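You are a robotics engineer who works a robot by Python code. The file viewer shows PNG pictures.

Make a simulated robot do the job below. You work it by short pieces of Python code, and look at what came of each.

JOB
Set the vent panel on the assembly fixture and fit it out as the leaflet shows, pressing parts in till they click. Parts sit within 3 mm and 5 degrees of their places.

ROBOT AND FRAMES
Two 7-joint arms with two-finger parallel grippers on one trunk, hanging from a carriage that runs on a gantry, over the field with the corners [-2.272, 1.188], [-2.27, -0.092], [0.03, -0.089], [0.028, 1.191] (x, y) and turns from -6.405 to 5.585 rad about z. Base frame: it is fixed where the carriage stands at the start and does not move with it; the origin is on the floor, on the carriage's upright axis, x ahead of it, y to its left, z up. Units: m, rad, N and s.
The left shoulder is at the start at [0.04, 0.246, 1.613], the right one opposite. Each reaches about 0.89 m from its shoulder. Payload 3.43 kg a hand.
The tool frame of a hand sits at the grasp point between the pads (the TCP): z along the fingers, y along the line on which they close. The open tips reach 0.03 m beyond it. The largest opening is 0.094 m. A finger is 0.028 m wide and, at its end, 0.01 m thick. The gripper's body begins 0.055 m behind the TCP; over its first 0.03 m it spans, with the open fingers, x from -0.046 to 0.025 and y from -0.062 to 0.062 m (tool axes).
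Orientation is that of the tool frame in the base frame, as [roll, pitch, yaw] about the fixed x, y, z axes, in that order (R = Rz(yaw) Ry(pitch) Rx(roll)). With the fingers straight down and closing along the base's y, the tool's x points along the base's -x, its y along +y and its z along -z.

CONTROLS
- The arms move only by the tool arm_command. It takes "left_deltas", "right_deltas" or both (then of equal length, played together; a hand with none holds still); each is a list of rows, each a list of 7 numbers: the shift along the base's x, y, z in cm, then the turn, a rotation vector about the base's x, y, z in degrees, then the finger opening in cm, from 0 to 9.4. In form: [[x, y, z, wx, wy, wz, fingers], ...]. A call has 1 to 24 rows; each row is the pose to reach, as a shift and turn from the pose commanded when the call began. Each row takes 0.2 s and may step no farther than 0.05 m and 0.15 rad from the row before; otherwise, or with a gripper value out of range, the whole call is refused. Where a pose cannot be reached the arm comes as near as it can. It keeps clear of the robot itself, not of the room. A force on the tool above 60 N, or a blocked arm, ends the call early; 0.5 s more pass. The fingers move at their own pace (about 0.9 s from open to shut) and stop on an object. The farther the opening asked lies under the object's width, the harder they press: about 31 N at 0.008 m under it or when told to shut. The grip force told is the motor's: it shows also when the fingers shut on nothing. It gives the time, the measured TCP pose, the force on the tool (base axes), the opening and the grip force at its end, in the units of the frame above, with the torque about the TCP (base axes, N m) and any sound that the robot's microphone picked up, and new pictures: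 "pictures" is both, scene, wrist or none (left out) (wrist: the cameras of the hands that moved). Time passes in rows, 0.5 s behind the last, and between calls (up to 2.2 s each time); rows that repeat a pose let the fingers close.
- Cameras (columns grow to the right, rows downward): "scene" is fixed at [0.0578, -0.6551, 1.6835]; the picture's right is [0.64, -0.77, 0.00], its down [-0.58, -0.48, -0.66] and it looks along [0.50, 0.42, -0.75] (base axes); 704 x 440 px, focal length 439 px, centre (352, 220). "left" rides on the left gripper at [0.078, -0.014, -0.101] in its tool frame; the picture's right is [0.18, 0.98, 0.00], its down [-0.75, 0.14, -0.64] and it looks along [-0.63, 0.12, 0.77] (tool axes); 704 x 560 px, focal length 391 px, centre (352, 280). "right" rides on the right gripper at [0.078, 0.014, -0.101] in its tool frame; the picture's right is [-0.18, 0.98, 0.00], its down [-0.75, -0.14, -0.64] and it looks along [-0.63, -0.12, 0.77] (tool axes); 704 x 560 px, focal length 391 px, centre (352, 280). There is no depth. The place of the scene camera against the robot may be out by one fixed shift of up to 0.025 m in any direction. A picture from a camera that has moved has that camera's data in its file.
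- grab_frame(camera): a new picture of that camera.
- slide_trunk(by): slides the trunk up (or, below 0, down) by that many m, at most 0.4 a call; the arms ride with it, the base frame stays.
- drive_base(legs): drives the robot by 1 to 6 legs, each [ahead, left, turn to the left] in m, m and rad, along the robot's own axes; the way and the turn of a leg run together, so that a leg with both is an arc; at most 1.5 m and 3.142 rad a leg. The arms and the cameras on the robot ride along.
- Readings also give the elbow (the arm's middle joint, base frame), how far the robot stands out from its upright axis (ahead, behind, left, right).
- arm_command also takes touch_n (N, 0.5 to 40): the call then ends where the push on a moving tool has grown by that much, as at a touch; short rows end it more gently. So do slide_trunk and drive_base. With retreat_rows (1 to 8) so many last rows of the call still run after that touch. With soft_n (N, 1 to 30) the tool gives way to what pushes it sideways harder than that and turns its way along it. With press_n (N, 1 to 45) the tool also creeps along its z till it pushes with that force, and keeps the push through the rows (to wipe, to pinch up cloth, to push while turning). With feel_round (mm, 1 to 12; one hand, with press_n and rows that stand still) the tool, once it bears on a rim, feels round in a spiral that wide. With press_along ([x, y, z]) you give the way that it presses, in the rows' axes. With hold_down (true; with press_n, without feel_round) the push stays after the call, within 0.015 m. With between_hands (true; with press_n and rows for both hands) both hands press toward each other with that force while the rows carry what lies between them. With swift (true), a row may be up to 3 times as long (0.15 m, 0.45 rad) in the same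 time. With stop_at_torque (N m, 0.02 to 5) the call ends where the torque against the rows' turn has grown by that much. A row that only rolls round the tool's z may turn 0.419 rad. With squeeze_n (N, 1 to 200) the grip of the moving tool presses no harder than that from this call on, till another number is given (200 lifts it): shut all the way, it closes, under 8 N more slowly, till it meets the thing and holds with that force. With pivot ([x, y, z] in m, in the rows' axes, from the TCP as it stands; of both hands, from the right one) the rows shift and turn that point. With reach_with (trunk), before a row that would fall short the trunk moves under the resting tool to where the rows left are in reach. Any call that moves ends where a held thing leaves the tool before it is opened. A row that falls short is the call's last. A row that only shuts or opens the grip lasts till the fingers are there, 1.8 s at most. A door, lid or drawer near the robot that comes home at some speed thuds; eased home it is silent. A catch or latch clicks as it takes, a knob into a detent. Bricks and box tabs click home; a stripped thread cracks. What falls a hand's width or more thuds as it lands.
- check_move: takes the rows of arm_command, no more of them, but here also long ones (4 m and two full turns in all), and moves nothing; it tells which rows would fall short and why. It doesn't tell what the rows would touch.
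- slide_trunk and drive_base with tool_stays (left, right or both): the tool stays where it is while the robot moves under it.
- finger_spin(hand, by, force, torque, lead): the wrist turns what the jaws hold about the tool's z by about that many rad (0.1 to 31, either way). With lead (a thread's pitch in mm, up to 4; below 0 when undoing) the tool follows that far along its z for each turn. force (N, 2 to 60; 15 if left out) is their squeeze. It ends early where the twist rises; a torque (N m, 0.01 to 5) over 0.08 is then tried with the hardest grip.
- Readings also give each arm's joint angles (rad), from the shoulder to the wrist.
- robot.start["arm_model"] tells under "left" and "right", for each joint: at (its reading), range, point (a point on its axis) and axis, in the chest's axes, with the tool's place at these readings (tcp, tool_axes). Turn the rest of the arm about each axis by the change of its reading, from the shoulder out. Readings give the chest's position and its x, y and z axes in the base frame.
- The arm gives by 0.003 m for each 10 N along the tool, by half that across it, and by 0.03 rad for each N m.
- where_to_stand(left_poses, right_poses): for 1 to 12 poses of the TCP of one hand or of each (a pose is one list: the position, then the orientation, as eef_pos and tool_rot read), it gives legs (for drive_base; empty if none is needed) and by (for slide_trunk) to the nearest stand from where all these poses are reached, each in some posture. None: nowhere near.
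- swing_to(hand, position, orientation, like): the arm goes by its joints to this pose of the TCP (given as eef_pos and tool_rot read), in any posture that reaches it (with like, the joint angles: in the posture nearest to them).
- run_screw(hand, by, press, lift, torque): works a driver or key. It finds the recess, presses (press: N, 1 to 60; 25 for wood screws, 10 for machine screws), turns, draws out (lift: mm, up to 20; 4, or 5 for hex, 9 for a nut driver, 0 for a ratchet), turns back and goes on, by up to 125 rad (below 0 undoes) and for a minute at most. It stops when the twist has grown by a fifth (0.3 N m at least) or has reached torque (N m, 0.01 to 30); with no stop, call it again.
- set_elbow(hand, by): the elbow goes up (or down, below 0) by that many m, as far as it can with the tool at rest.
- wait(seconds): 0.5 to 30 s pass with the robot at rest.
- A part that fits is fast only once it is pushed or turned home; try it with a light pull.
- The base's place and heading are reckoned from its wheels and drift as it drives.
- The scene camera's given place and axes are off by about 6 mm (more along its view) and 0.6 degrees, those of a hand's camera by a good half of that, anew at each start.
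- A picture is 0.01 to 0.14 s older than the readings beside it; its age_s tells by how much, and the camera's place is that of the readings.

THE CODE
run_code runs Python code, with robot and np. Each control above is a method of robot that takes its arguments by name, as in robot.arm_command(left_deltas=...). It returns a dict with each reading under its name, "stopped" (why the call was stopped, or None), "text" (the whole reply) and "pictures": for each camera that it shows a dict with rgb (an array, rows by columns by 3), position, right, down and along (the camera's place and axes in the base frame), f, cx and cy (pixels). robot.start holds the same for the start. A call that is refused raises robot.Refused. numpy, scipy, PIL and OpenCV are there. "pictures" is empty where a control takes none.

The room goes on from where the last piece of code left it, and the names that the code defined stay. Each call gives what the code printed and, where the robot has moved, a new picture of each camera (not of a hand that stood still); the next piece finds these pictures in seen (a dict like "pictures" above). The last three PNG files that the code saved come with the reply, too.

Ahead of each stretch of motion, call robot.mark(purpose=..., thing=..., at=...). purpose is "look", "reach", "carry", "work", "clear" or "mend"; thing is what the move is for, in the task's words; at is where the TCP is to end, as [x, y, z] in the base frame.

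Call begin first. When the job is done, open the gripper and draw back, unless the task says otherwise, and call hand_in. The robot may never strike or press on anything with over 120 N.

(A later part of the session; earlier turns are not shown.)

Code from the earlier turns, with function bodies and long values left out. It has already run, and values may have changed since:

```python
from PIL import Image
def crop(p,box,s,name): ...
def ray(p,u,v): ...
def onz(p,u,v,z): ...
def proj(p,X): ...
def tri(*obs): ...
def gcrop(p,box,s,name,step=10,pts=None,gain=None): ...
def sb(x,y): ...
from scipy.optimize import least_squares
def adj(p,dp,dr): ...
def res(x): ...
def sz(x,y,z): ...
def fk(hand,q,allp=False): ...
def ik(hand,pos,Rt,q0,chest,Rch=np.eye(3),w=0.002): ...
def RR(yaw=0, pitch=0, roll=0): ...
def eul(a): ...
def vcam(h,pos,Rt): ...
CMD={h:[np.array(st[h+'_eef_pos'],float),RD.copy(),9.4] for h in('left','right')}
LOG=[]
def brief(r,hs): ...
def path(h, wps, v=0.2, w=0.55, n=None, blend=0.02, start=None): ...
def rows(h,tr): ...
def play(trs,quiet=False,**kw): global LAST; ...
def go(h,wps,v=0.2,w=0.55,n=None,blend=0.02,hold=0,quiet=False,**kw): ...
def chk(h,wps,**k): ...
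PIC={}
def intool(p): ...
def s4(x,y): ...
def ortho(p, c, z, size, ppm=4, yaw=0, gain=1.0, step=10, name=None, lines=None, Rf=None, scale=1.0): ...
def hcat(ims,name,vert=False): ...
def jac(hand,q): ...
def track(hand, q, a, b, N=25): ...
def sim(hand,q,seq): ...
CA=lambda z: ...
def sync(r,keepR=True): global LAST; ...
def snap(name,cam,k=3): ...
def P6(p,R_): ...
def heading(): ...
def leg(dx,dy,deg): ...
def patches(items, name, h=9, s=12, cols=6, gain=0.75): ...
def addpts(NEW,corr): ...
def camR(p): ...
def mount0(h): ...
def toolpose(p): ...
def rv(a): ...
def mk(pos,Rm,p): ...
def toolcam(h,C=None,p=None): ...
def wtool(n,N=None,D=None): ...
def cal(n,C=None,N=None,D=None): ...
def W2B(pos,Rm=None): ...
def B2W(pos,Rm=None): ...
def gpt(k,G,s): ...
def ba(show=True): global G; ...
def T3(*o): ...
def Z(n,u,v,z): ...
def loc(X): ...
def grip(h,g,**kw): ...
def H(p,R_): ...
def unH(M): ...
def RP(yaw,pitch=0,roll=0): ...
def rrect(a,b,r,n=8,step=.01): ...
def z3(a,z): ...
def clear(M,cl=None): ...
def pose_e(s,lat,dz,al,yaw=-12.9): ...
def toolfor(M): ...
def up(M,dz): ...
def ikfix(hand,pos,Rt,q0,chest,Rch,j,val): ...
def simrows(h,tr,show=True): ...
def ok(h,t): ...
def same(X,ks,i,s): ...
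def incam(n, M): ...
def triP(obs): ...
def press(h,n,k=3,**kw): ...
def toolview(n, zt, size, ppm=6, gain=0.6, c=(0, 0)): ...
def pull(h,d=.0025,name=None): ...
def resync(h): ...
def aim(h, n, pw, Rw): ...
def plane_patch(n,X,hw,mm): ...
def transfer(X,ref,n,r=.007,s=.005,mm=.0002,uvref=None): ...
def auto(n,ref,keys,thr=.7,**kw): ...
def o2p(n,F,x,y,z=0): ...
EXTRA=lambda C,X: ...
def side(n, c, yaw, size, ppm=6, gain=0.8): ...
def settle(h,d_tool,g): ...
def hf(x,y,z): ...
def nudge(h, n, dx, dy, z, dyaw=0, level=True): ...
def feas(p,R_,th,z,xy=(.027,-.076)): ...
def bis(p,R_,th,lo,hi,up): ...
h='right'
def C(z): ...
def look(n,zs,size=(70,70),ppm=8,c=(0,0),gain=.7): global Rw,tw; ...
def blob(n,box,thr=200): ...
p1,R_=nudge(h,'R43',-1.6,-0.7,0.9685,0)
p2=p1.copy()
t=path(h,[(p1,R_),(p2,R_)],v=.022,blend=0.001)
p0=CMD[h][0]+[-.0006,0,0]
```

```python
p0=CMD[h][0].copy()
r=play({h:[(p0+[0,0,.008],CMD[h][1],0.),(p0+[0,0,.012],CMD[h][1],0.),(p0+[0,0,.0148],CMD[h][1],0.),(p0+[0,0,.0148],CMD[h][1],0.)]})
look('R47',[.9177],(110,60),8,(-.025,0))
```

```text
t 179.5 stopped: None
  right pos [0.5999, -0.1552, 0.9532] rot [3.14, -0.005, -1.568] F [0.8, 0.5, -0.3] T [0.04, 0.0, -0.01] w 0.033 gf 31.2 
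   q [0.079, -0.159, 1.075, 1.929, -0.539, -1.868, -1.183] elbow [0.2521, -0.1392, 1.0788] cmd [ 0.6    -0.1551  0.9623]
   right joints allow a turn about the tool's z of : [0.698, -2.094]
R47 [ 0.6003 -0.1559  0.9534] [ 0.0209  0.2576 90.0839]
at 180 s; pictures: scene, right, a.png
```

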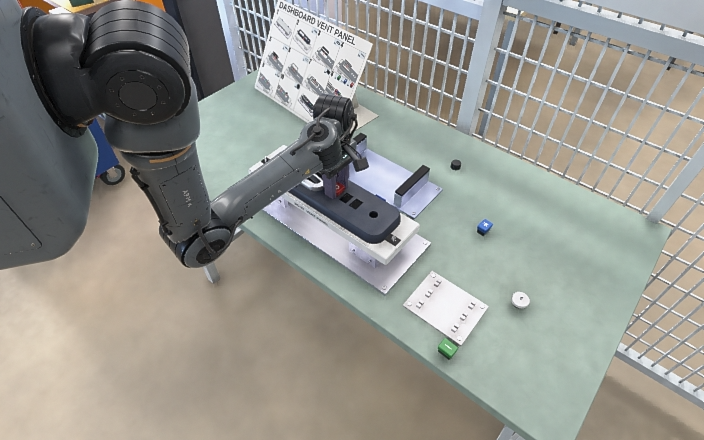

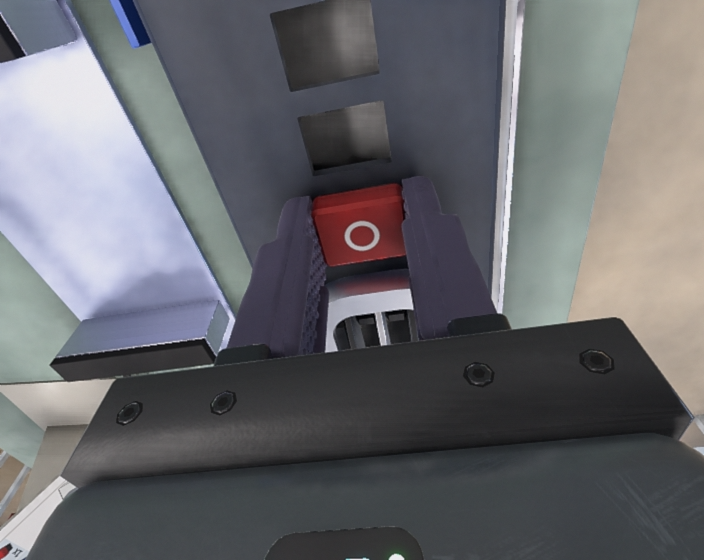

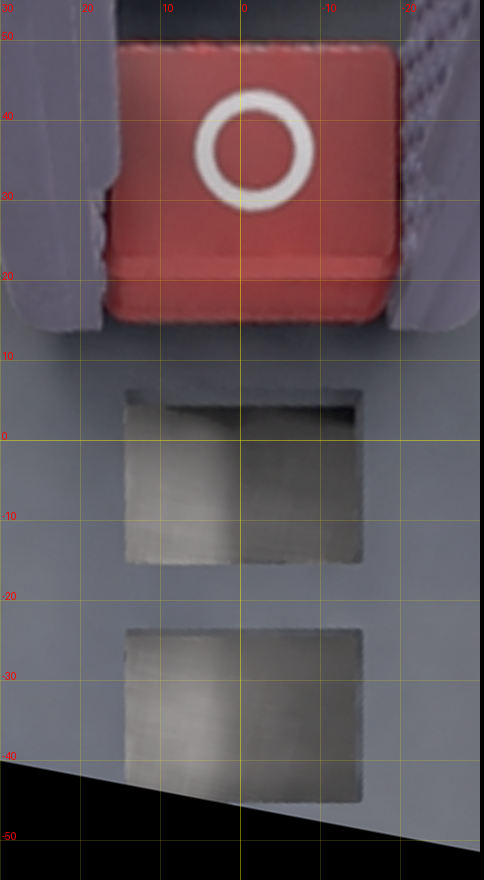

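```python
gcrop(PIC['R42'],(65,105,185,240),8,'a.png',gain=.7)
gcrop(PIC['R41'],(112,80,215,200),8,'b.png',gain=.7)
gcrop(PIC['R46'],(275,160,450,275),8,'c.png',gain=.6)
u1=blob('R41',(135,130,182,175));u2=blob('R42',(93,163,145,212));print(tri((cal('R41'),*u1),(cal('R42'),*u2)))
```

```text
(array([ 0.817 , -0.456 ,  0.8316]), [array([0.6, 0.5]), array([-0.7, -0.6])])
at 180 s; pictures: a.png, b.png, c.png
```

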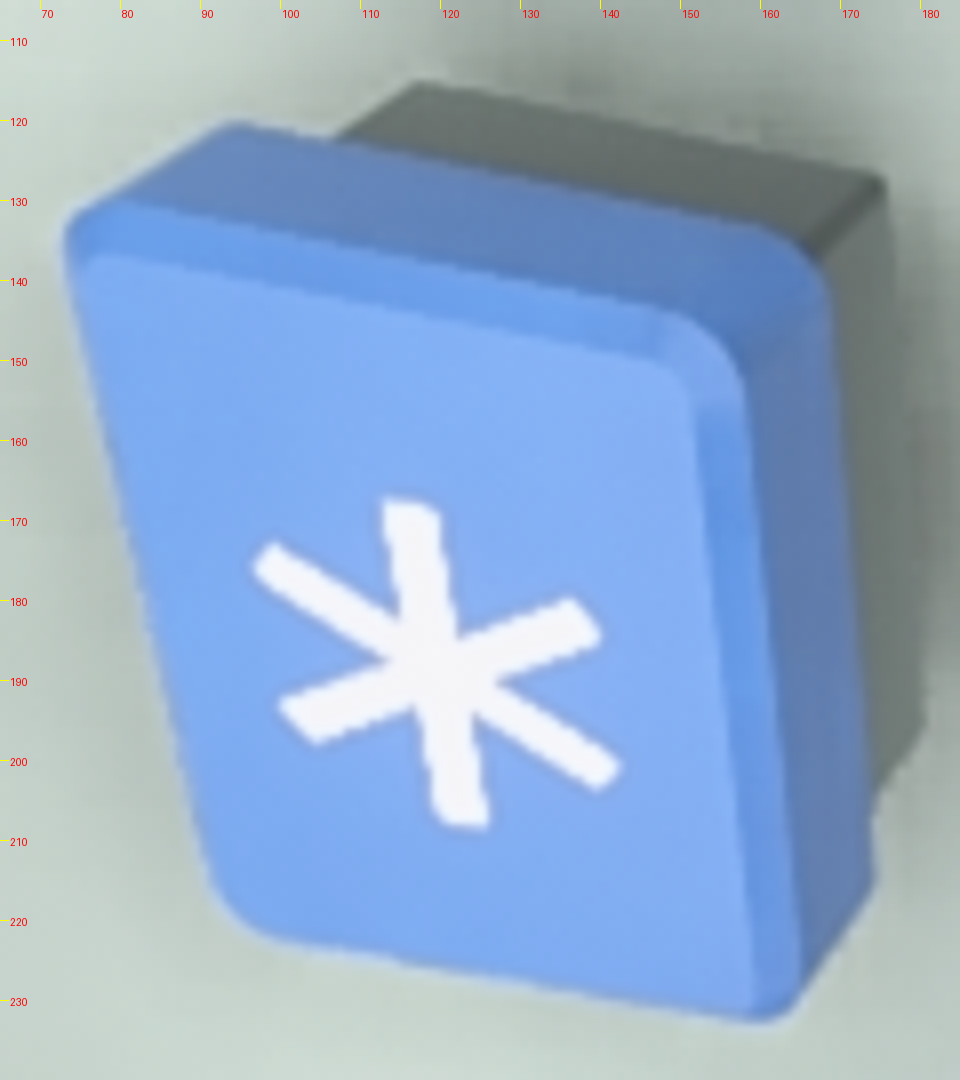

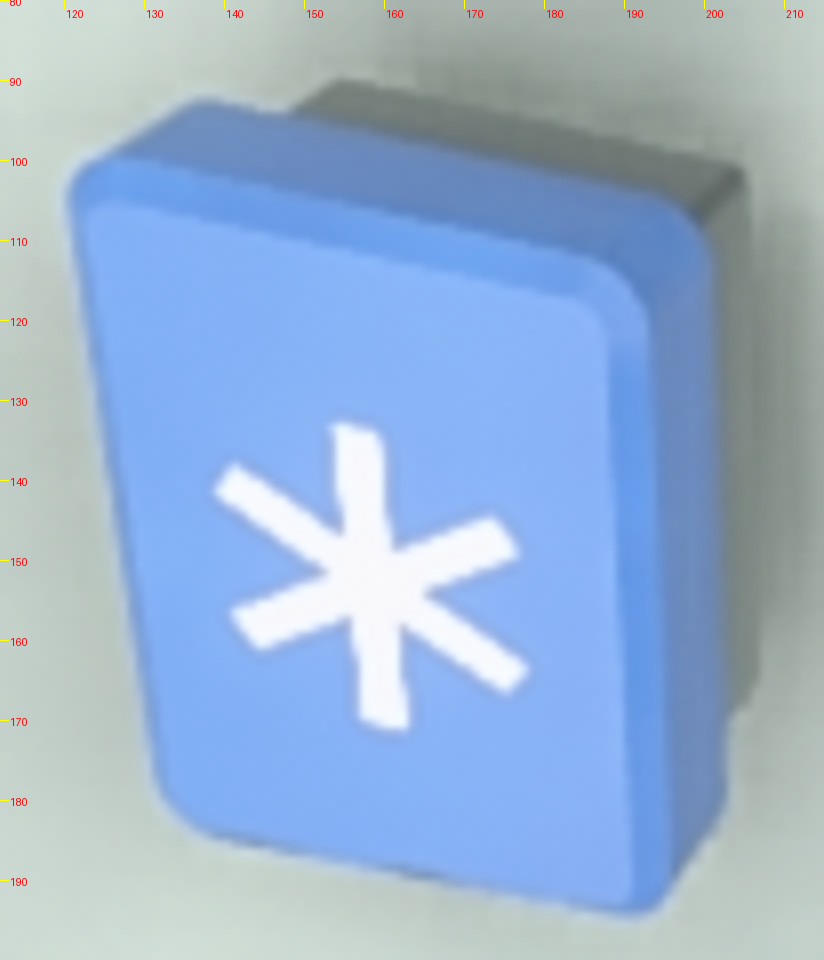

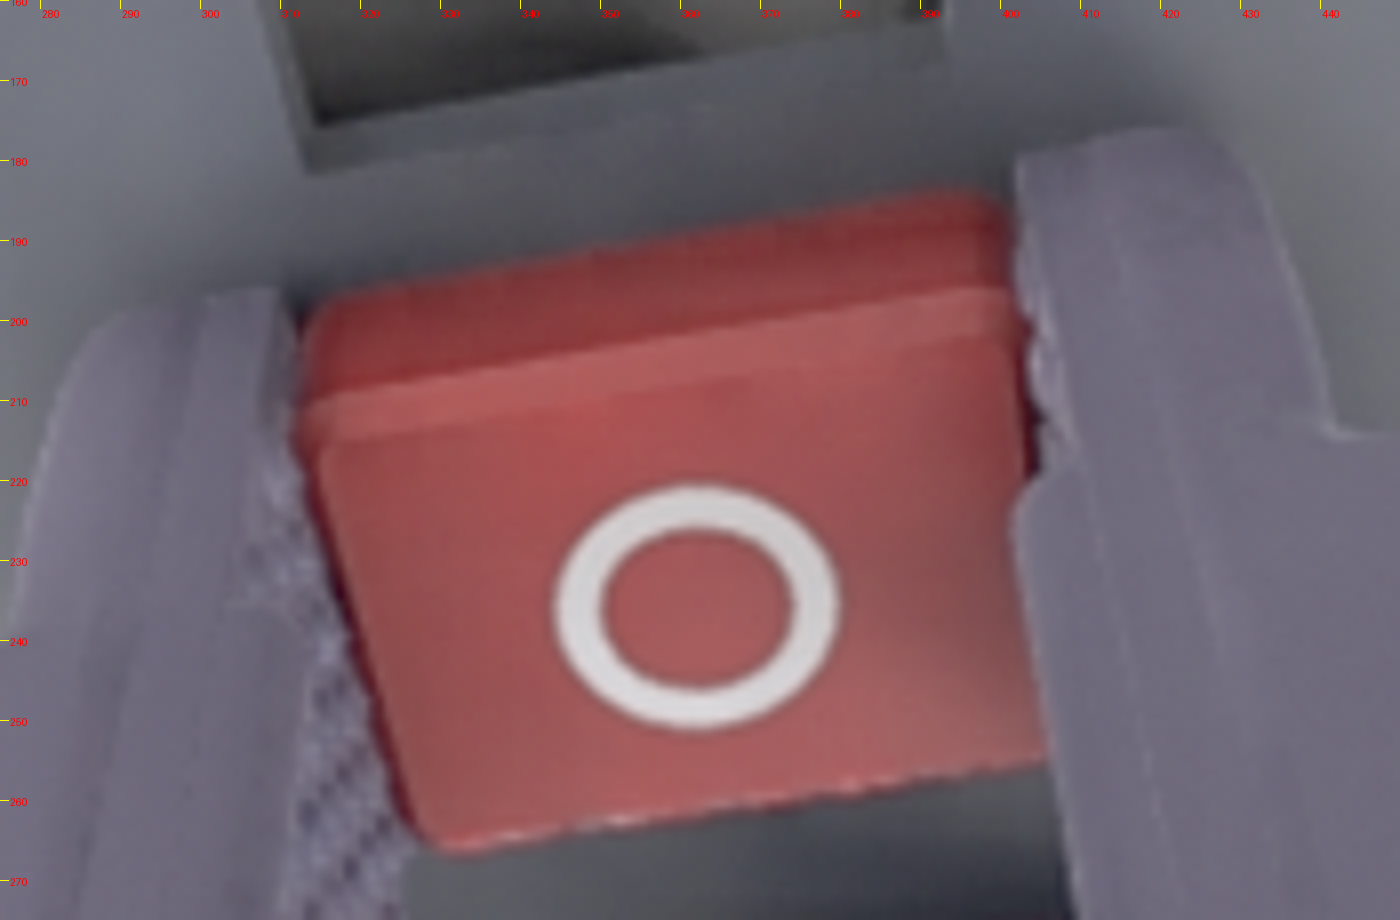

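```python
cm=cal('R42')
E=[('x',-1,'cb',[(95,120.25),(160,133.1)]),('x',-1,'ch',[(82.5,130),(147.5,143.75)]),('x',-1,'top',[(77.5,136.9),(147.5,150.25)]),
('y',1,'cb',[(169,143.75),(174.4,213.75)]),('y',1,'ch',[(158.1,153.75),(165,225)]),('y',1,'top',[(151.5,155),(159.4,230)]),
('y',-1,'top',[(73.1,136.25),(91.6,215)]),('x',1,'top',[(100,222.5),(160,232.75)]),('x',-1,'sb',[(117.5,115),(174.4,126.5)]),('y',1,'sb',[(176,128.75),(180.6,195)])]
def f(v):
    cx,cy,ya,zt,zc,zb,zs,ins,hw=v;Rz=rv([0,0,ya]);o=[]
    o+=list((onz(cm,119.6,188.1,zt+.0002)[:2]-[cx,cy])*1000)
    for ax,s,k,pts in E:
        z=dict(top=zt,ch=zc,cb=zb,sb=zs)[k];d=(16.5 if ax=='x' else hw)-dict(top=ins,ch=0,cb=0,sb=2)[k]
        for p in pts:
            l=Rz.T@(onz(cm,*p,z)-[cx,cy,0])*1000;o.append(l[0 if ax=='x' else 1]-s*d)
    o.append((hw-12.5)*3);o.append((ins-INS)*3)
    return o
for INS in (.8,1.,1.2):
    s=least_squares(f,[.817,-.457,-.1,.829,.827,.817,.8,1,12.5],x_scale=[.001]*2+[.01]+[.001]*4+[1,1]);print(s.x.round(4),np.abs(s.fun).max().round(2))
```

```text
[ 0.8196 -0.4582 -0.1043  0.8273  0.824   0.8142  0.801   0.8078 12.4708] 0.15
[ 0.8187 -0.4572 -0.1043  0.829   0.8262  0.8166  0.8035  1.0045 12.4845] 0.15
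[ 0.8177 -0.4563 -0.1042  0.8307  0.8284  0.8189  0.806   1.2013 12.4982] 0.15
at 180 s; pictures: none, as the robot has not moved
```

```python
for i,(r,c) in enumerate(LOG):
    for hh in ('left','right'):
        F=r[hh+'_force']
        if abs(F[2])>2 or 'heard' in r or r['stopped']:
            if r[hh+'_gripper_force']>5 or abs(F[2])>2: print(i,r['time_s'],hh,r[hh+'_eef_pos'],F,r[hh+'_wrist_torque'],r[hh+'_grip_width'],r.get('heard'),(r['stopped'] or '')[:40])
```

```text
14 35.7 left [0.5588, -0.0846, 0.9805] [0.8, 0.4, -2.3] [0.11, 0.11, 0.01] 0.0276 None 
15 38.8 left [0.5589, -0.0848, 0.9804] [-0.2, 0.1, -2.1] [0.11, 0.07, 0.01] 0.0276 None 
18 43.0 left [0.5573, -0.0823, 0.9363] [-0.6, -0.4, -2.5] [0.09, 0.05, -0.06] 0.0276 None stopped in row 7 (left hand): the force 
19 44.0 left [0.5578, -0.0823, 0.936] [-4.8, 0.8, 15.5] [-0.24, 0.51, -0.19] 0.0276 None 
26 55.7 left [0.5985, 0.4029, 0.857] [-2.9, -3.4, 9.5] [-0.06, 0.06, 0.03] 0.0584 None 
27 57.1 left [0.5988, 0.403, 0.8572] [-0.5, 0.3, 3.6] [-0.1, -0.17, -0.03] 0.055 None 
29 62.9 left [0.5987, -0.0441, 0.9511] [1.0, 2.5, 2.4] [0.08, 0.02, 0.0] 0.055 None 
30 64.0 left [0.6007, -0.0431, 0.9504] [-8.2, 4.6, 28.5] [0.04, 0.18, 0.03] 0.055 snap 
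31 64.7 left [0.6006, -0.0431, 0.9504] [-6.1, 3.7, 19.9] [0.0, 0.11, -0.01] 0.055 None 
44 93.3 right [0.5997, -0.0457, 0.9535] [-1.6, 0.8, 2.9] [0.07, 0.04, 0.02] 0.0017 None 
45 94.3 right [0.6001, -0.0444, 0.9522] [-5.1, -3.0, 20.9] [-0.05, 0.22, 0.0] 0.0018 None 
46 95.3 right [0.6004, -0.0442, 0.9522] [-9.6, -4.8, 31.0] [-0.07, 0.36, -0.05] 0.0018 None 
47 96.0 right [0.5998, -0.0442, 0.9523] [0.1, -0.6, 2.7] [-0.03, -0.06, -0.01] 0.0017 None 
50 100.0 right [0.6008, -0.0434, 0.949] [-10.9, -3.5, 34.0] [-0.09, 0.33, -0.07] 0.0019 None 
58 115.0 left [0.6212, 0.1893, 0.9701] [-0.7, 0.1, -0.4] [0.05, -0.03, -0.01] 0.0729 None stopped in row 9 (right hand): the force
58 115.0 right [0.6151, -0.0438, 0.9587] [0.7, 0.1, 1.2] [-0.02, -0.02, -0.02] 0.0018 None stopped in row 9 (right hand): the force
63 126.0 left [0.6214, 0.1896, 0.9704] [-0.1, 0.1, -0.4] [-0.02, 0.0, -0.02] 0.0729 None stopped in row 5 (right hand): the force
63 126.0 right [0.5829, -0.0441, 0.9785] [1.2, 1.6, -2.0] [0.11, -0.12, 0.03] 0.0017 None stopped in row 5 (right hand): the force
64 128.3 left [0.6212, 0.1893, 0.9702] [-0.4, -0.6, -0.1] [0.01, 0.02, 0.01] 0.0729 None stopped in row 8 (right hand): the force
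64 128.3 right [0.5836, -0.0428, 0.9587] [0.6, -0.1, 0.8] [0.03, 0.03, 0.02] 0.0017 None stopped in row 8 (right hand): the force
68 136.7 left [0.5996, -0.0423, 0.9517] [-0.8, 0.9, -1.6] [-0.05, -0.08, 0.04] 0.0729 snap stopped in row 5 (left hand): the force 
69 137.7 left [0.5999, -0.0435, 0.9518] [-14.5, 4.0, 26.2] [-0.06, 0.39, 0.02] 0.0729 None 
70 138.6 left [0.5994, -0.0427, 0.9559] [-0.3, -0.7, -2.6] [0.21, 0.08, -0.04] 0.0729 None 
81 161.2 right [0.6009, -0.0462, 0.9662] [-1.9, -1.1, 0.3] [-0.01, 0.09, 0.0] 0.0099 snap stopped in row 5 (right hand): the force
82 162.1 right [0.6008, -0.0457, 0.967] [-4.9, -2.2, 16.5] [-0.03, 0.23, 0.03] 0.0099 None 
90 176.9 right [0.6004, -0.154, 0.9493] [-0.3, 3.0, 3.1] [0.07, 0.01, -0.02] 0.033 None 
91 177.6 right [0.6, -0.1551, 0.9475] [-4.7, 1.0, 14.0] [0.14, 0.03, 0.04] 0.033 None 
92 178.6 right [0.6, -0.1551, 0.9475] [-8.7, 1.2, 27.1] [0.24, 0.13, 0.03] 0.033 None
at 180 s; pictures: none, as the robot has not moved
```

```python
CMD[h][0]=np.array([CMD[h][0][0],CMD[h][0][1],0.9534]);p0=CMD[h][0].copy();R_=CMD[h][1]
robot.mark(purpose='mend',thing='red switch',at=[p0[0],p0[1],0.9475])
go(h,[(p0+[0,0,.016],R_)],v=.05)
look('R48',[.9177,wtool('R47')[0][2]+.016-.0445],(110,60),8,(-.025,0))
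```

```text
t 180.7 stopped: None
  right pos [0.5993, -0.1537, 0.97] rot [3.14, -0.005, -1.568] F [0.1, 0.1, 0.3] T [-0.01, 0.0, 0.01] w 0.033 gf 31.0 
   q [0.101, -0.162, 1.084, 1.965, -0.532, -1.913, -1.203] elbow [0.2581, -0.1316, 1.0796] cmd [ 0.6    -0.1551  0.9694]
   right joints allow a turn about the tool's z of : [0.698, -2.094]
R48 [ 0.5999 -0.1548  0.97  ] [-0.047   0.2699 90.0917]
at 181 s; pictures: scene, right, a.png
```

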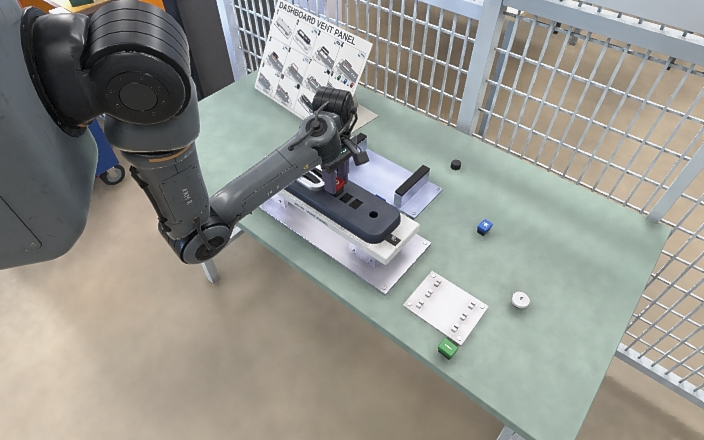

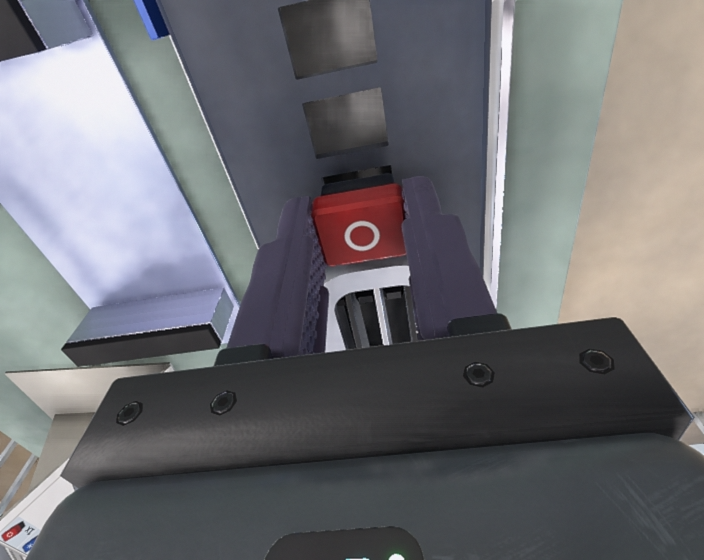

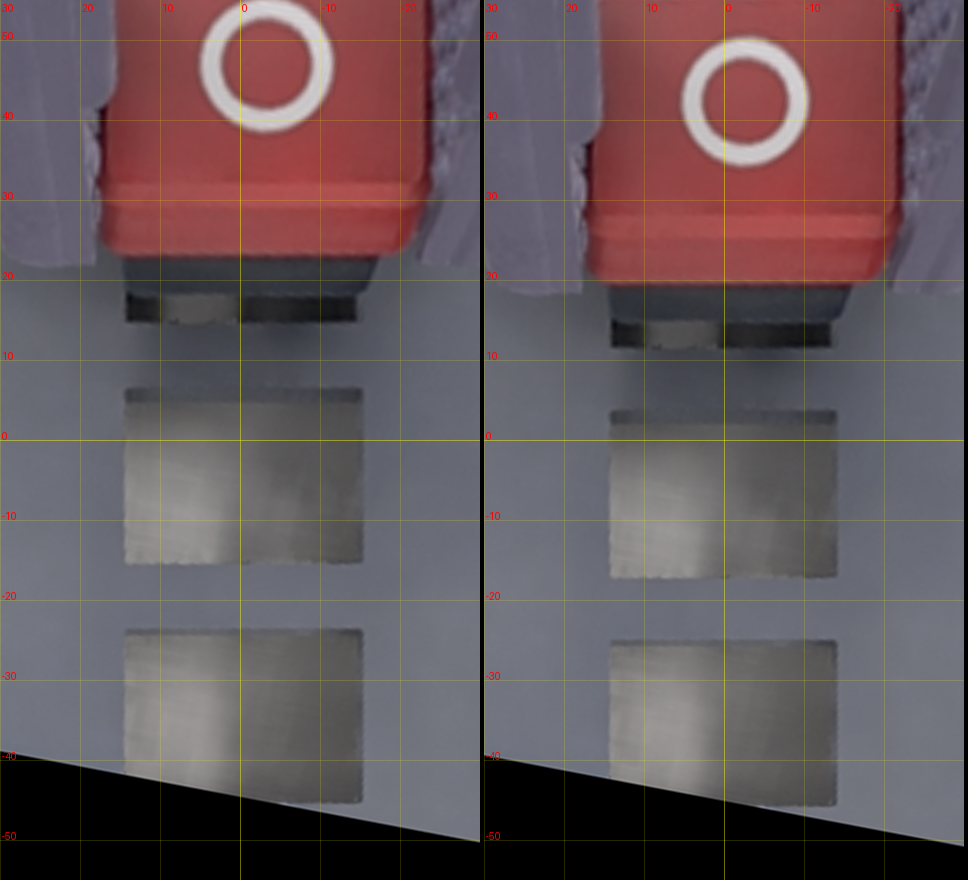

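```python
p0=CMD[h][0].copy();p0[2]=0.940;p0[1]+=.0002
r=go(h,[(p0,R_)],v=.024,touch_n=12)
look('R49',[.9177],(110,60),8,(-.025,0))
```

```text
t 182.8 stopped: stopped in row 8 (right hand): the force on the tool changed by as much as was asked; the commanded pose now lies on the row's line, as far along as the tool got
  right pos [0.6012, -0.1544, 0.9484] rot [3.14, -0.005, -1.568] F [-0.3, 0.0, 2.3] T [0.05, 0.04, 0.0] w 0.033 gf 30.7 
   q [0.072, -0.154, 1.068, 1.915, -0.536, -1.854, -1.176] elbow [0.2499, -0.1418, 1.0779] cmd [ 0.6012 -0.1544  0.9484]
   right joints allow a turn about the tool's z of : [0.698, -2.094]
   stopped in row 8 (right hand) : the force on the tool changed by as much as was asked; the commanded pose now lies on the row's line, as far along as the tool got
R49 [ 0.6014 -0.1553  0.9484] [ 0.0216  0.2602 90.1321]
at 183 s; pictures: scene, right, a.png
```

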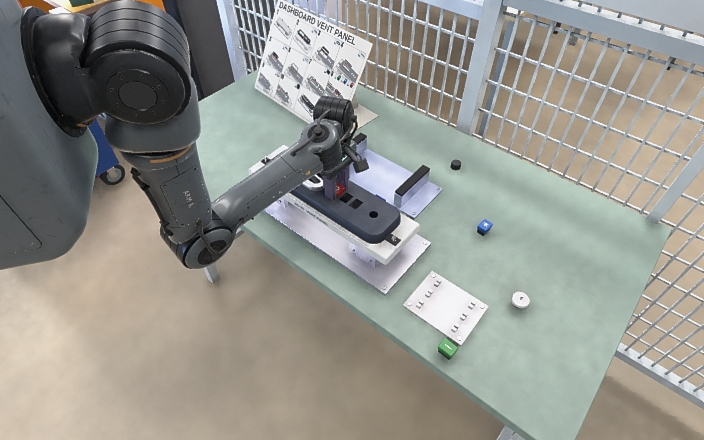

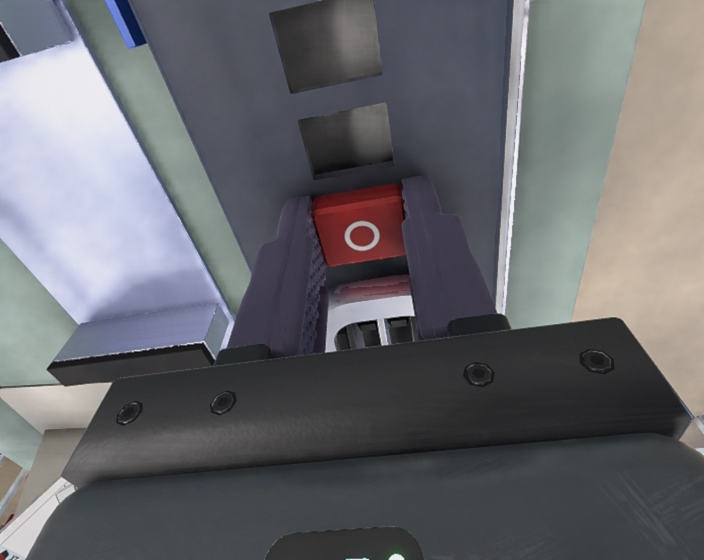

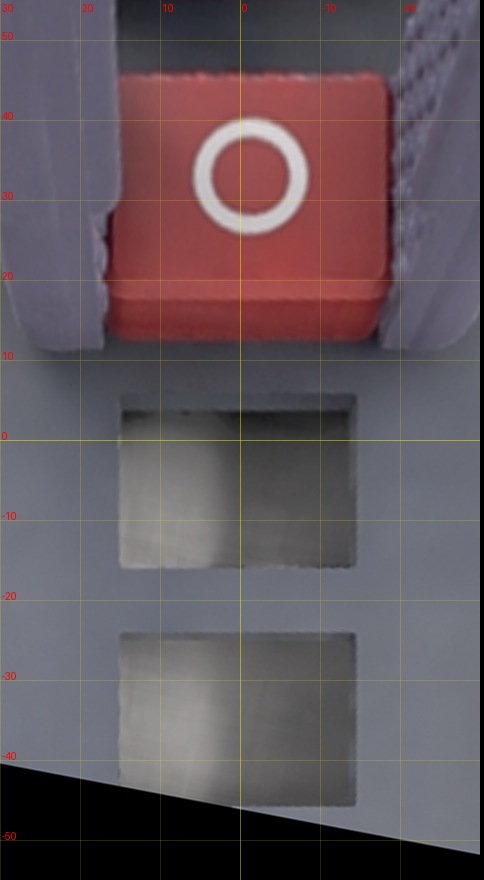

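```python
p0=CMD[h][0].copy();p1=p0+[-.0003,0,.004]
r=play({h:[(p0,R_,4.0),(p1,R_,4.0),(p1,R_,0.)]})
look('R50',[.9177],(110,60),8,(-.025,0))
r=press(h,26,4)
look('R51',[.9177],(110,60),8,(-.025,0))
hcat([ortho(n,(0.6,-0.17),.9177,(90,50),8,90,.7) for n in ('R49','R50','R51')],'a.png')
```

```text
t 184.2 stopped: None
  right pos [0.599, -0.1539, 0.9514] rot [3.14, -0.005, -1.568] F [0.6, 0.2, 0.3] T [0.03, -0.02, -0.01] w 0.033 gf 31.2 
   q [0.075, -0.159, 1.072, 1.925, -0.536, -1.861, -1.182] elbow [0.2503, -0.1439, 1.079] cmd [ 0.6009 -0.1544  0.9524]
   right joints allow a turn about the tool's z of : [0.698, -2.094]
R50 [ 0.5993 -0.1549  0.9514] [-0.0152  0.2536 90.1051]
t 185.2 stopped: None
  right pos [0.6004, -0.1537, 0.9474] rot [3.135, -0.004, -1.569] F [-9.7, 1.1, 27.7] T [0.04, 0.37, 0.01] w 0.033 gf 30.4 
   q [0.073, -0.155, 1.066, 1.913, -0.534, -1.859, -1.178] elbow [0.2503, -0.1418, 1.0791] cmd [ 0.6004 -0.1537  0.9474]
   left_mean force : [0.04, -0.08, 0.03]
   right_mean force : [-5.77, 0.64, 17.37]
   right joints allow a turn about the tool's z of : [0.698, -2.269]
   heard : snap
R51 [ 0.6005 -0.1549  0.9477] [ 0.2868  0.214  90.1041]
at 185 s; pictures: scene, a.png
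```

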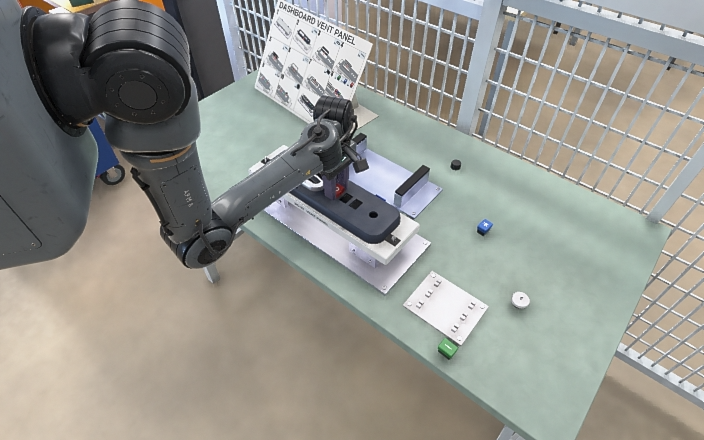

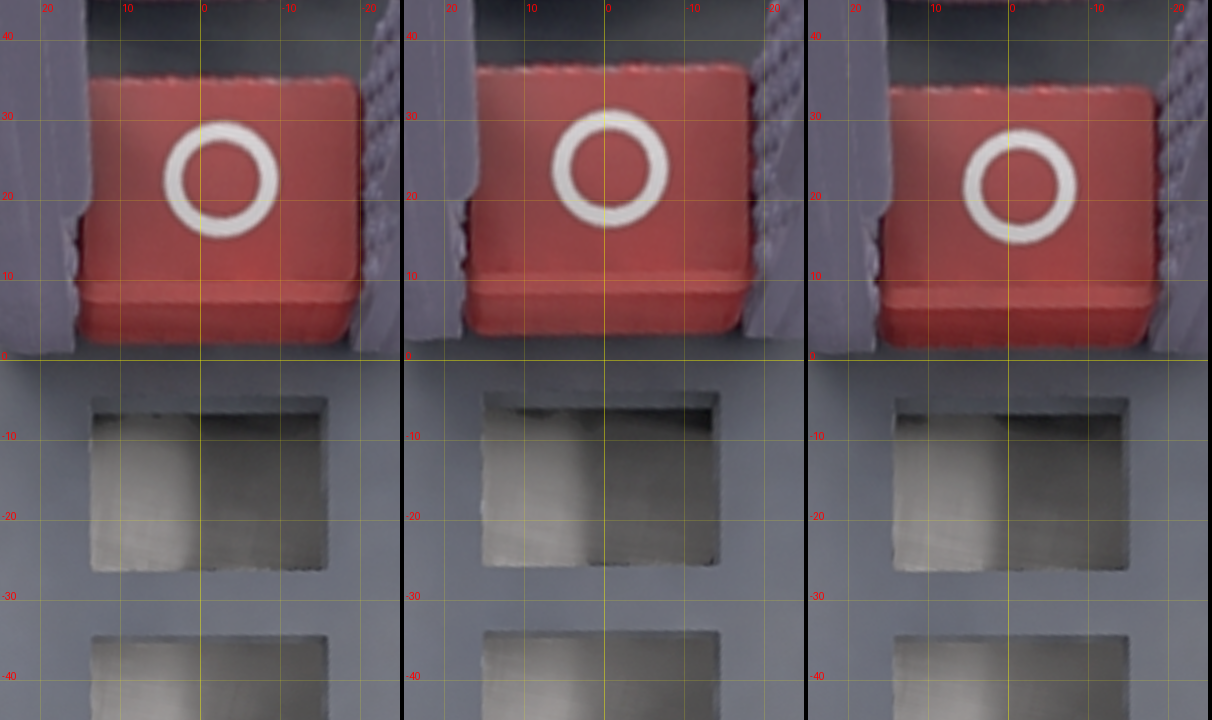

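```python
robot.mark(purpose='work',thing='red switch',at=CMD[h][0].tolist())
p0=CMD[h][0].copy()
r=play({h:[(p0+[0,0,.008],R_,0.)]+[(p0+[0,0,.0122],R_,0.)]*3})
look('R52',[.9177])
hcat([toolview(n,.030,(110,60),7,.7,(-.025,0)) for n in ('R49','R51','R52')],'a.png')
```

```text
t 186.9 stopped: None
  right pos [0.5989, -0.1538, 0.9507] rot [3.14, -0.008, -1.565] F [-0.2, 2.4, 0.0] T [-0.1, -0.03, 0.01] w 0.033 gf 30.9 
   q [0.07, -0.155, 1.063, 1.923, -0.536, -1.861, -1.176] elbow [0.2509, -0.1419, 1.0818] cmd [ 0.6004 -0.1537  0.9596]
   left_mean force : [-0.05, -0.14, -0.2]
   right_mean force : [0.06, 0.84, -0.1]
   right joints allow a turn about the tool's z of : [0.698, -2.094]
R52 [ 0.5993 -0.1546  0.9509] [ 0.0281  0.4431 90.2046]
at 187 s; pictures: scene, a.png
```

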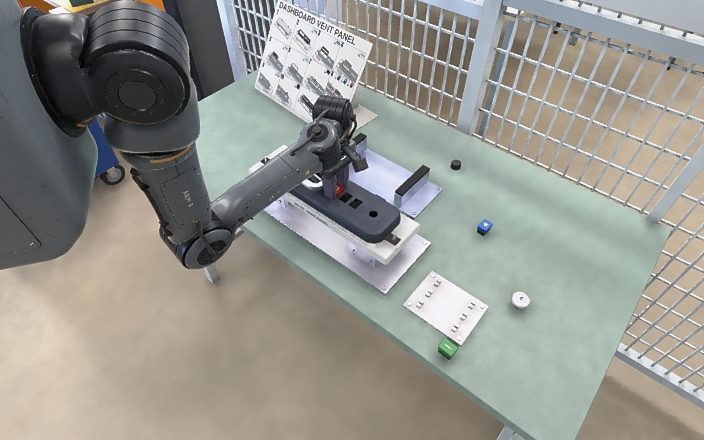

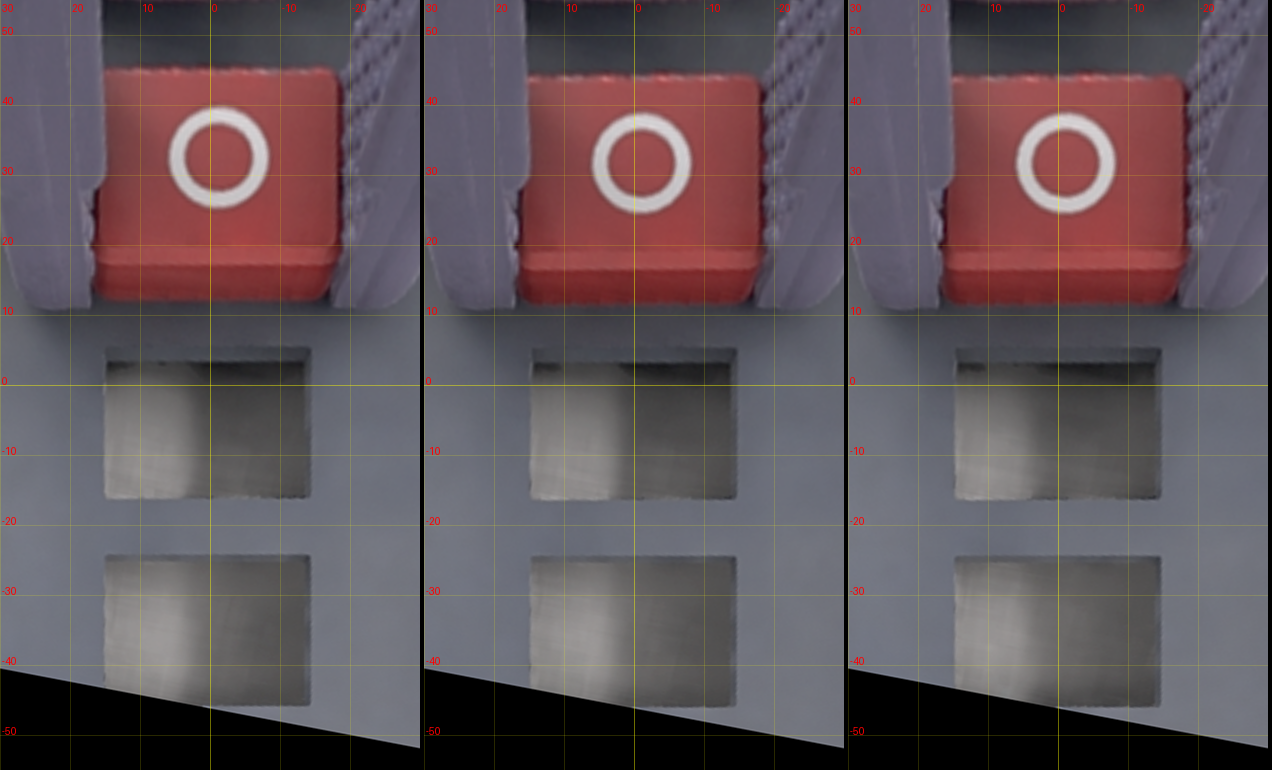

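```python
def dif(a,b,name='a.png'):
    d=PIC[a]['rgb'].astype(int)-PIC[b]['rgb'].astype(int);im=Image.fromarray(np.clip(128+3*d,0,255).astype(np.uint8));im.save(name);return im
hcat([dif('R51','R52'),dif('R49','R50')],'a.png')
```

```text
at 187 s; pictures: a.png
```

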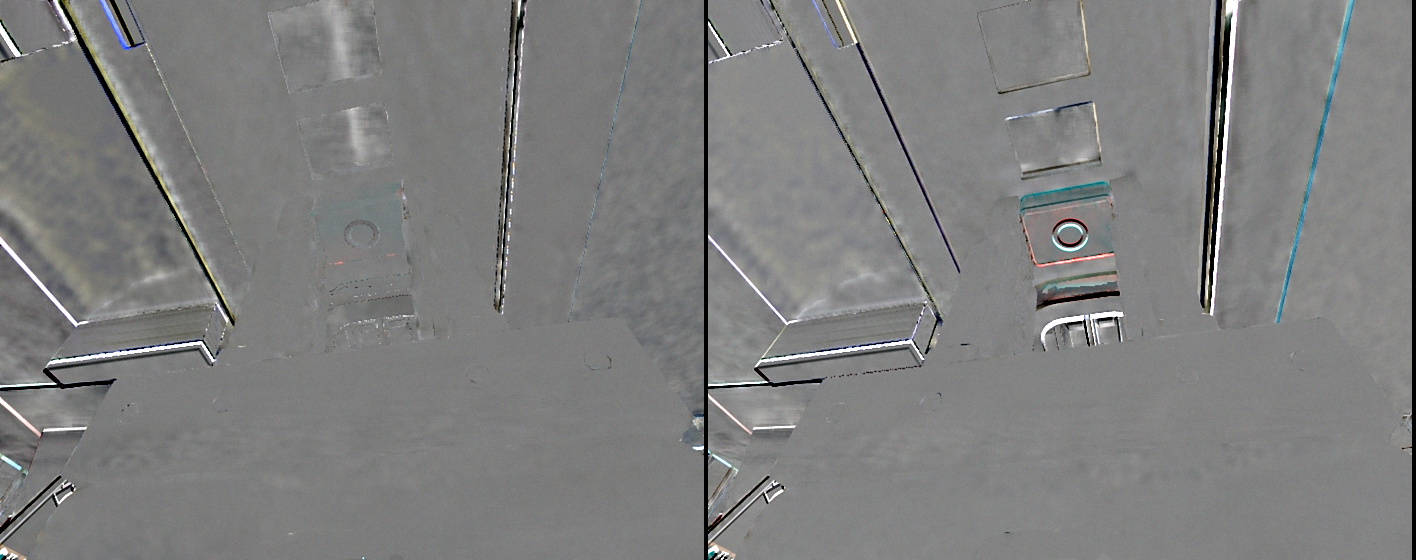

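```python
resync(h);CMD[h][1]=R_.copy();p0=CMD[h][0].copy();p1=p0+[0,0,-.0038]
robot.mark(purpose='clear',thing='red switch',at=(p0+[0,0,.03]).tolist())
r=play({h:[(p1,R_,0.),(p1,R_,4.6)]});resync(h);CMD[h][1]=R_.copy()
snap('R53',h)
SW=np.array([0.8173,-0.456,0.8525])
p_,Rb=W2B([SW[0],SW[1]-.001,0.952],RR(84))
p0=CMD[h][0].copy()
t=path(h,[(p0+[0,0,.034],R_,4.6),([.66,-.24,.985],RR(88),5.2),(p_,Rb)],v=.22,blend=.012)
print([np.round(a[0],3) for a in t[:5]])
robot.mark(purpose='reach',thing='blue switch',at=W2B(SW).tolist())
if r[h+'_grip_width']>.042 and ok(h,t):
    r=play({h:t})
    if not r['stopped']:
        r=robot.slide_trunk(by=-0.075);sync(r)
        look('R54',[.831,.803])
```

```text
t 188.5 stopped: None
  right pos [0.5993, -0.1541, 0.9473] rot [3.141, -0.007, -1.564] F [-1.8, 0.0, 4.5] T [0.03, -0.02, 0.0] w 0.0456 gf 0.1 
   q [0.068, -0.155, 1.063, 1.915, -0.536, -1.85, -1.176] elbow [0.2495, -0.1457, 1.0834] cmd [ 0.5989 -0.1538  0.9469]
   right joints allow a turn about the tool's z of : [0.698, -2.094]
[array([ 0.6  , -0.154,  0.964]), array([ 0.61 , -0.169,  0.982]), array([ 0.635, -0.204,  0.983]), array([ 0.66 , -0.24 ,  0.984]), array([ 0.685, -0.275,  0.98 ])]
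t 191.2 stopped: None
  right pos [0.8171, -0.4565, 0.9521] rot [-3.136, -0.006, -1.671] F [-1.5, 0.4, 0.1] T [-0.02, 0.04, -0.04] w 0.0518 gf 0.0 
   q [0.138, 0.852, 1.318, 0.586, -0.361, -1.429, -1.569] elbow [0.4943, -0.3225, 1.2175] cmd [ 0.817  -0.4561  0.952 ]
   right joints allow a turn about the tool's z of : [5.585, -1.745]
t 192.7 stopped: None
  left pos [0.2209, 0.4386, 0.932] rot [3.141, 0.0, -0.649] F [0.4, -0.8, 0.0] T [-0.01, 0.01, 0.01] w 0.0879 gf 0.0 
   q [0.365, -0.159, -0.014, 1.503, -0.449, -1.908, 2.044] elbow [-0.0187, 0.1865, 1.0418] cmd [0.2209 0.4386 0.932 ]
  right pos [0.8181, -0.4538, 0.8773] rot [-3.136, -0.006, -1.673] F [-0.2, -0.3, 0.7] T [0.02, 0.0, -0.02] w 0.0518 gf 0.2 
   q [0.136, 0.848, 1.318, 0.59, -0.367, -1.429, -1.564] elbow [0.4934, -0.3208, 1.1417] cmd [ 0.8181 -0.4538  0.8773]
chest [0.0258, -0.0771, 1.342] [0.0239, -0.0767, 0.943]
R54 [ 0.8183 -0.4551  0.8773] [-0.4383  0.3071 84.1701]
at 193 s; pictures: scene, right, left, a.png
```

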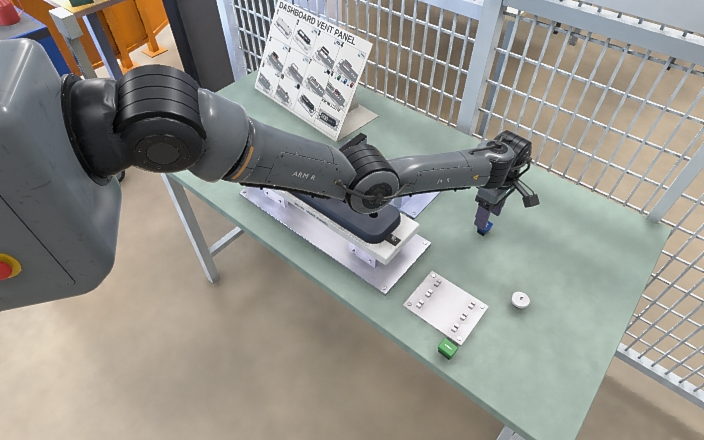

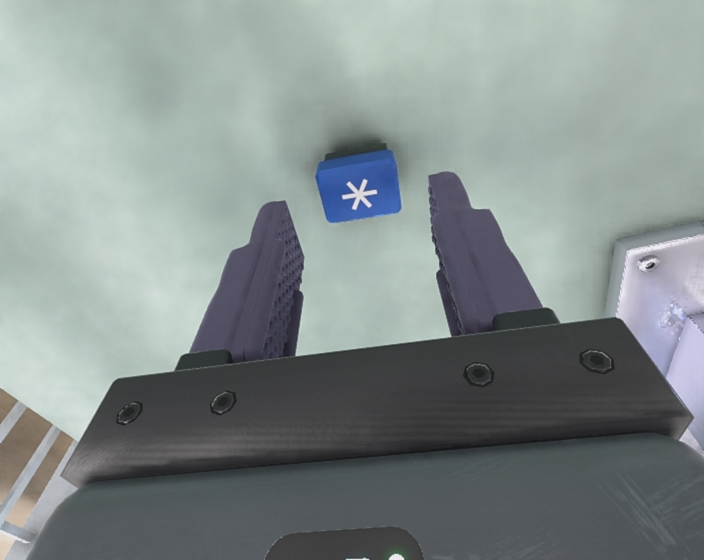

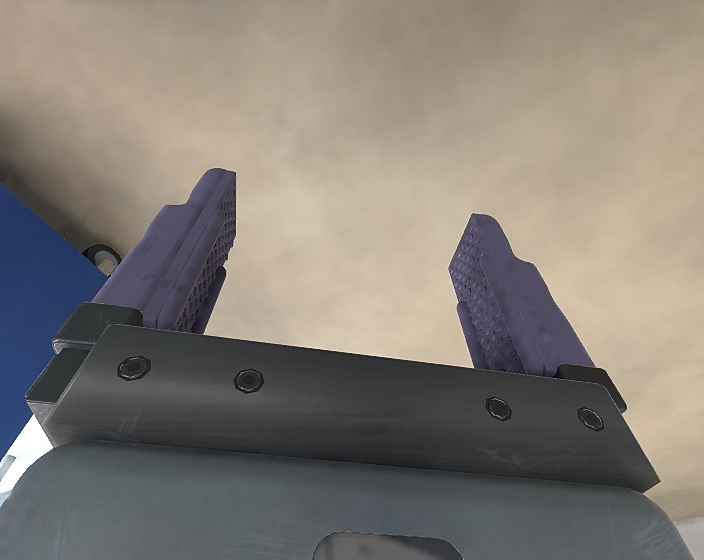

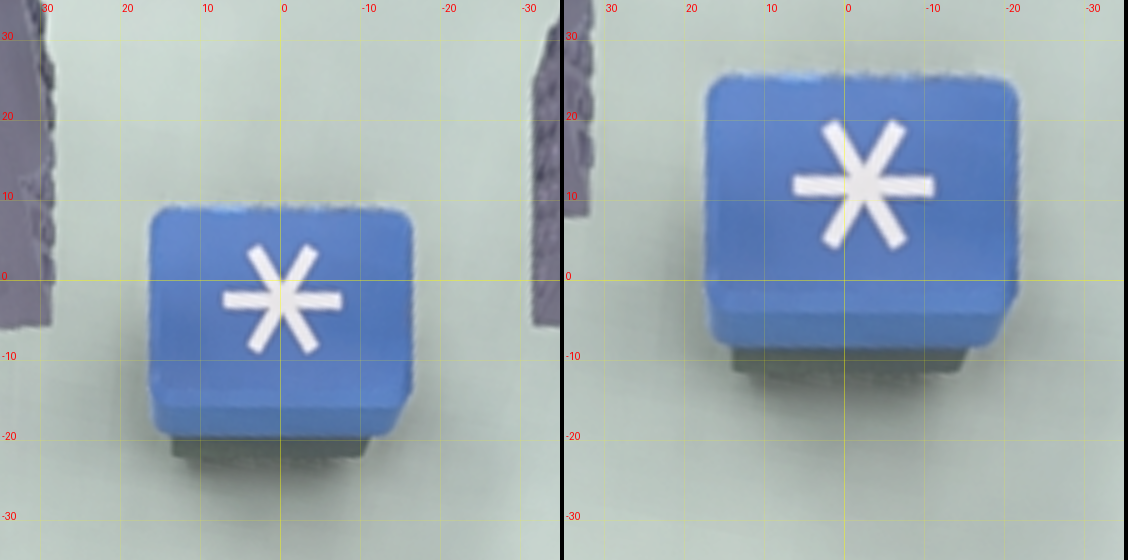

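```python
p_,R_=nudge(h,'R54',-2.6,0.0,0.8520,-0.2)
t=path(h,[(p_,R_,5.2)],v=.08)
if ok(h,t):
    play({h:t+[(p_,R_,0.0)]})
    look('R55',[.831,.803])
```

```text
t 195.1 stopped: None
  right pos [0.8177, -0.4577, 0.8516] rot [3.139, -0.001, -1.681] F [0.5, 0.0, 0.1] T [0.04, -0.02, -0.03] w 0.0327 gf 31.2 
   q [0.171, 0.927, 1.262, 0.368, -0.288, -1.297, -1.625] elbow [0.5059, -0.3258, 1.1673] cmd [ 0.8178 -0.4564  0.852 ]
   right joints allow a turn about the tool's z of : [5.236, -1.396]
R55 [ 0.818  -0.4589  0.8517] [ 0.0464  0.0014 83.6645]
at 195 s; pictures: scene, right, a.png
```

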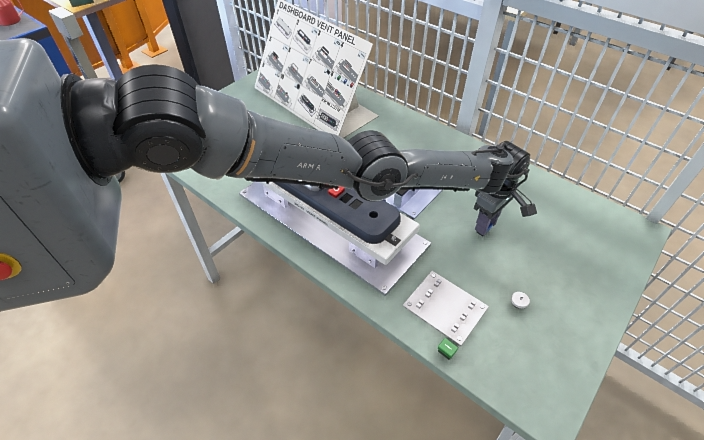

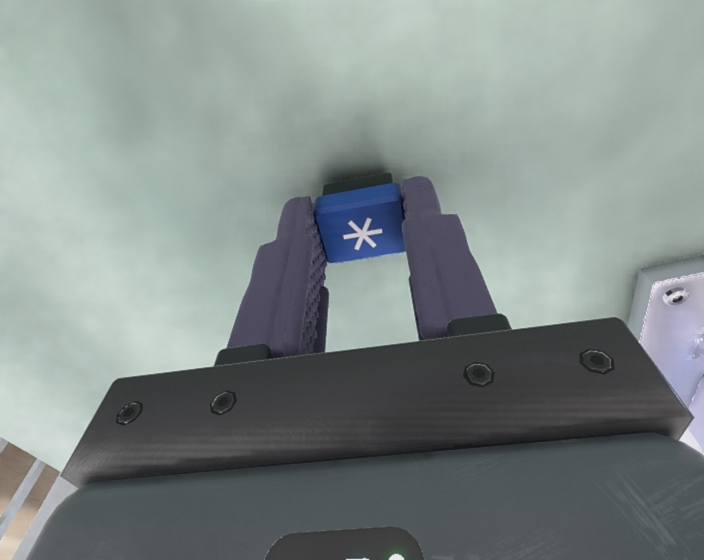

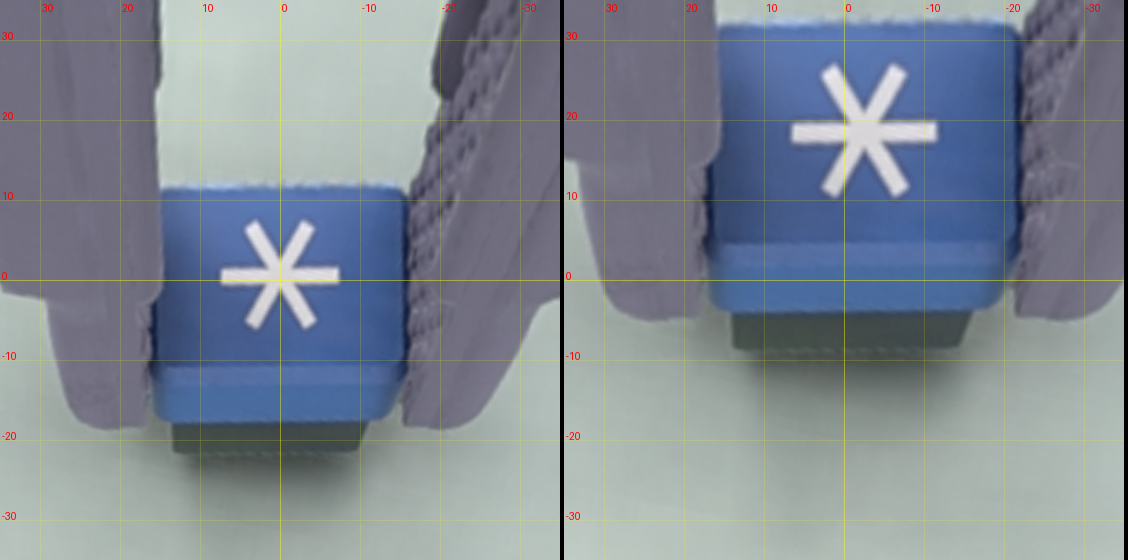

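```python
tgt=np.array([0.5995,-0.1878,0.950])
robot.mark(purpose='carry',thing='blue switch',at=W2B(tgt).tolist())
r=robot.slide_trunk(by=0.07);sync(r)
p_,R_=W2B([tgt[0],tgt[1],0.976],RR(90))
t=path(h,[([.74,-.36,.982],RR(86)),(p_+[.008,-.01,.012],R_),(p_,R_)],v=.2,blend=.016)
if ok(h,t):
    play({h:t})
    look('R56',[.9177,.976-.0517],(110,60),8,(-.025,0))
```

```text
t 196.5 stopped: None
  left pos [0.2193, 0.4385, 1.0006] rot [3.139, 0.0, -0.649] F [0.2, 0.7, 0.5] T [0.0, 0.0, -0.01] w 0.0879 gf 0.1 
   q [0.365, -0.157, -0.016, 1.501, -0.445, -1.906, 2.042] elbow [-0.0202, 0.1856, 1.1096] cmd [0.2193 0.4385 1.0006]
  right pos [0.816, -0.4594, 0.9212] rot [3.139, -0.001, -1.681] F [0.4, 0.1, -0.6] T [0.01, 0.01, 0.0] w 0.0327 gf 31.7 
   q [0.169, 0.927, 1.262, 0.37, -0.29, -1.297, -1.623] elbow [0.508, -0.3272, 1.2366] cmd [ 0.816  -0.4594  0.9212]
chest [0.0255, -0.0778, 1.4116] [0.0238, -0.0767, 0.943]
t 199.2 stopped: None
  right pos [0.5986, -0.1853, 0.9762] rot [-3.138, 0.003, -1.575] F [0.5, -0.7, -0.2] T [-0.02, 0.03, 0.04] w 0.0327 gf 30.8 
   q [0.168, -0.175, 1.23, 1.997, -0.607, -1.95, -1.274] elbow [0.2654, -0.1166, 1.0794] cmd [ 0.5993 -0.1868  0.976 ]
   right joints allow a turn about the tool's z of : [0.698, -1.92]
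R56 [ 0.5986 -0.1864  0.9764] [-0.2728 -0.2514 89.7192]
at 199 s; pictures: scene, right, left, a.png
```

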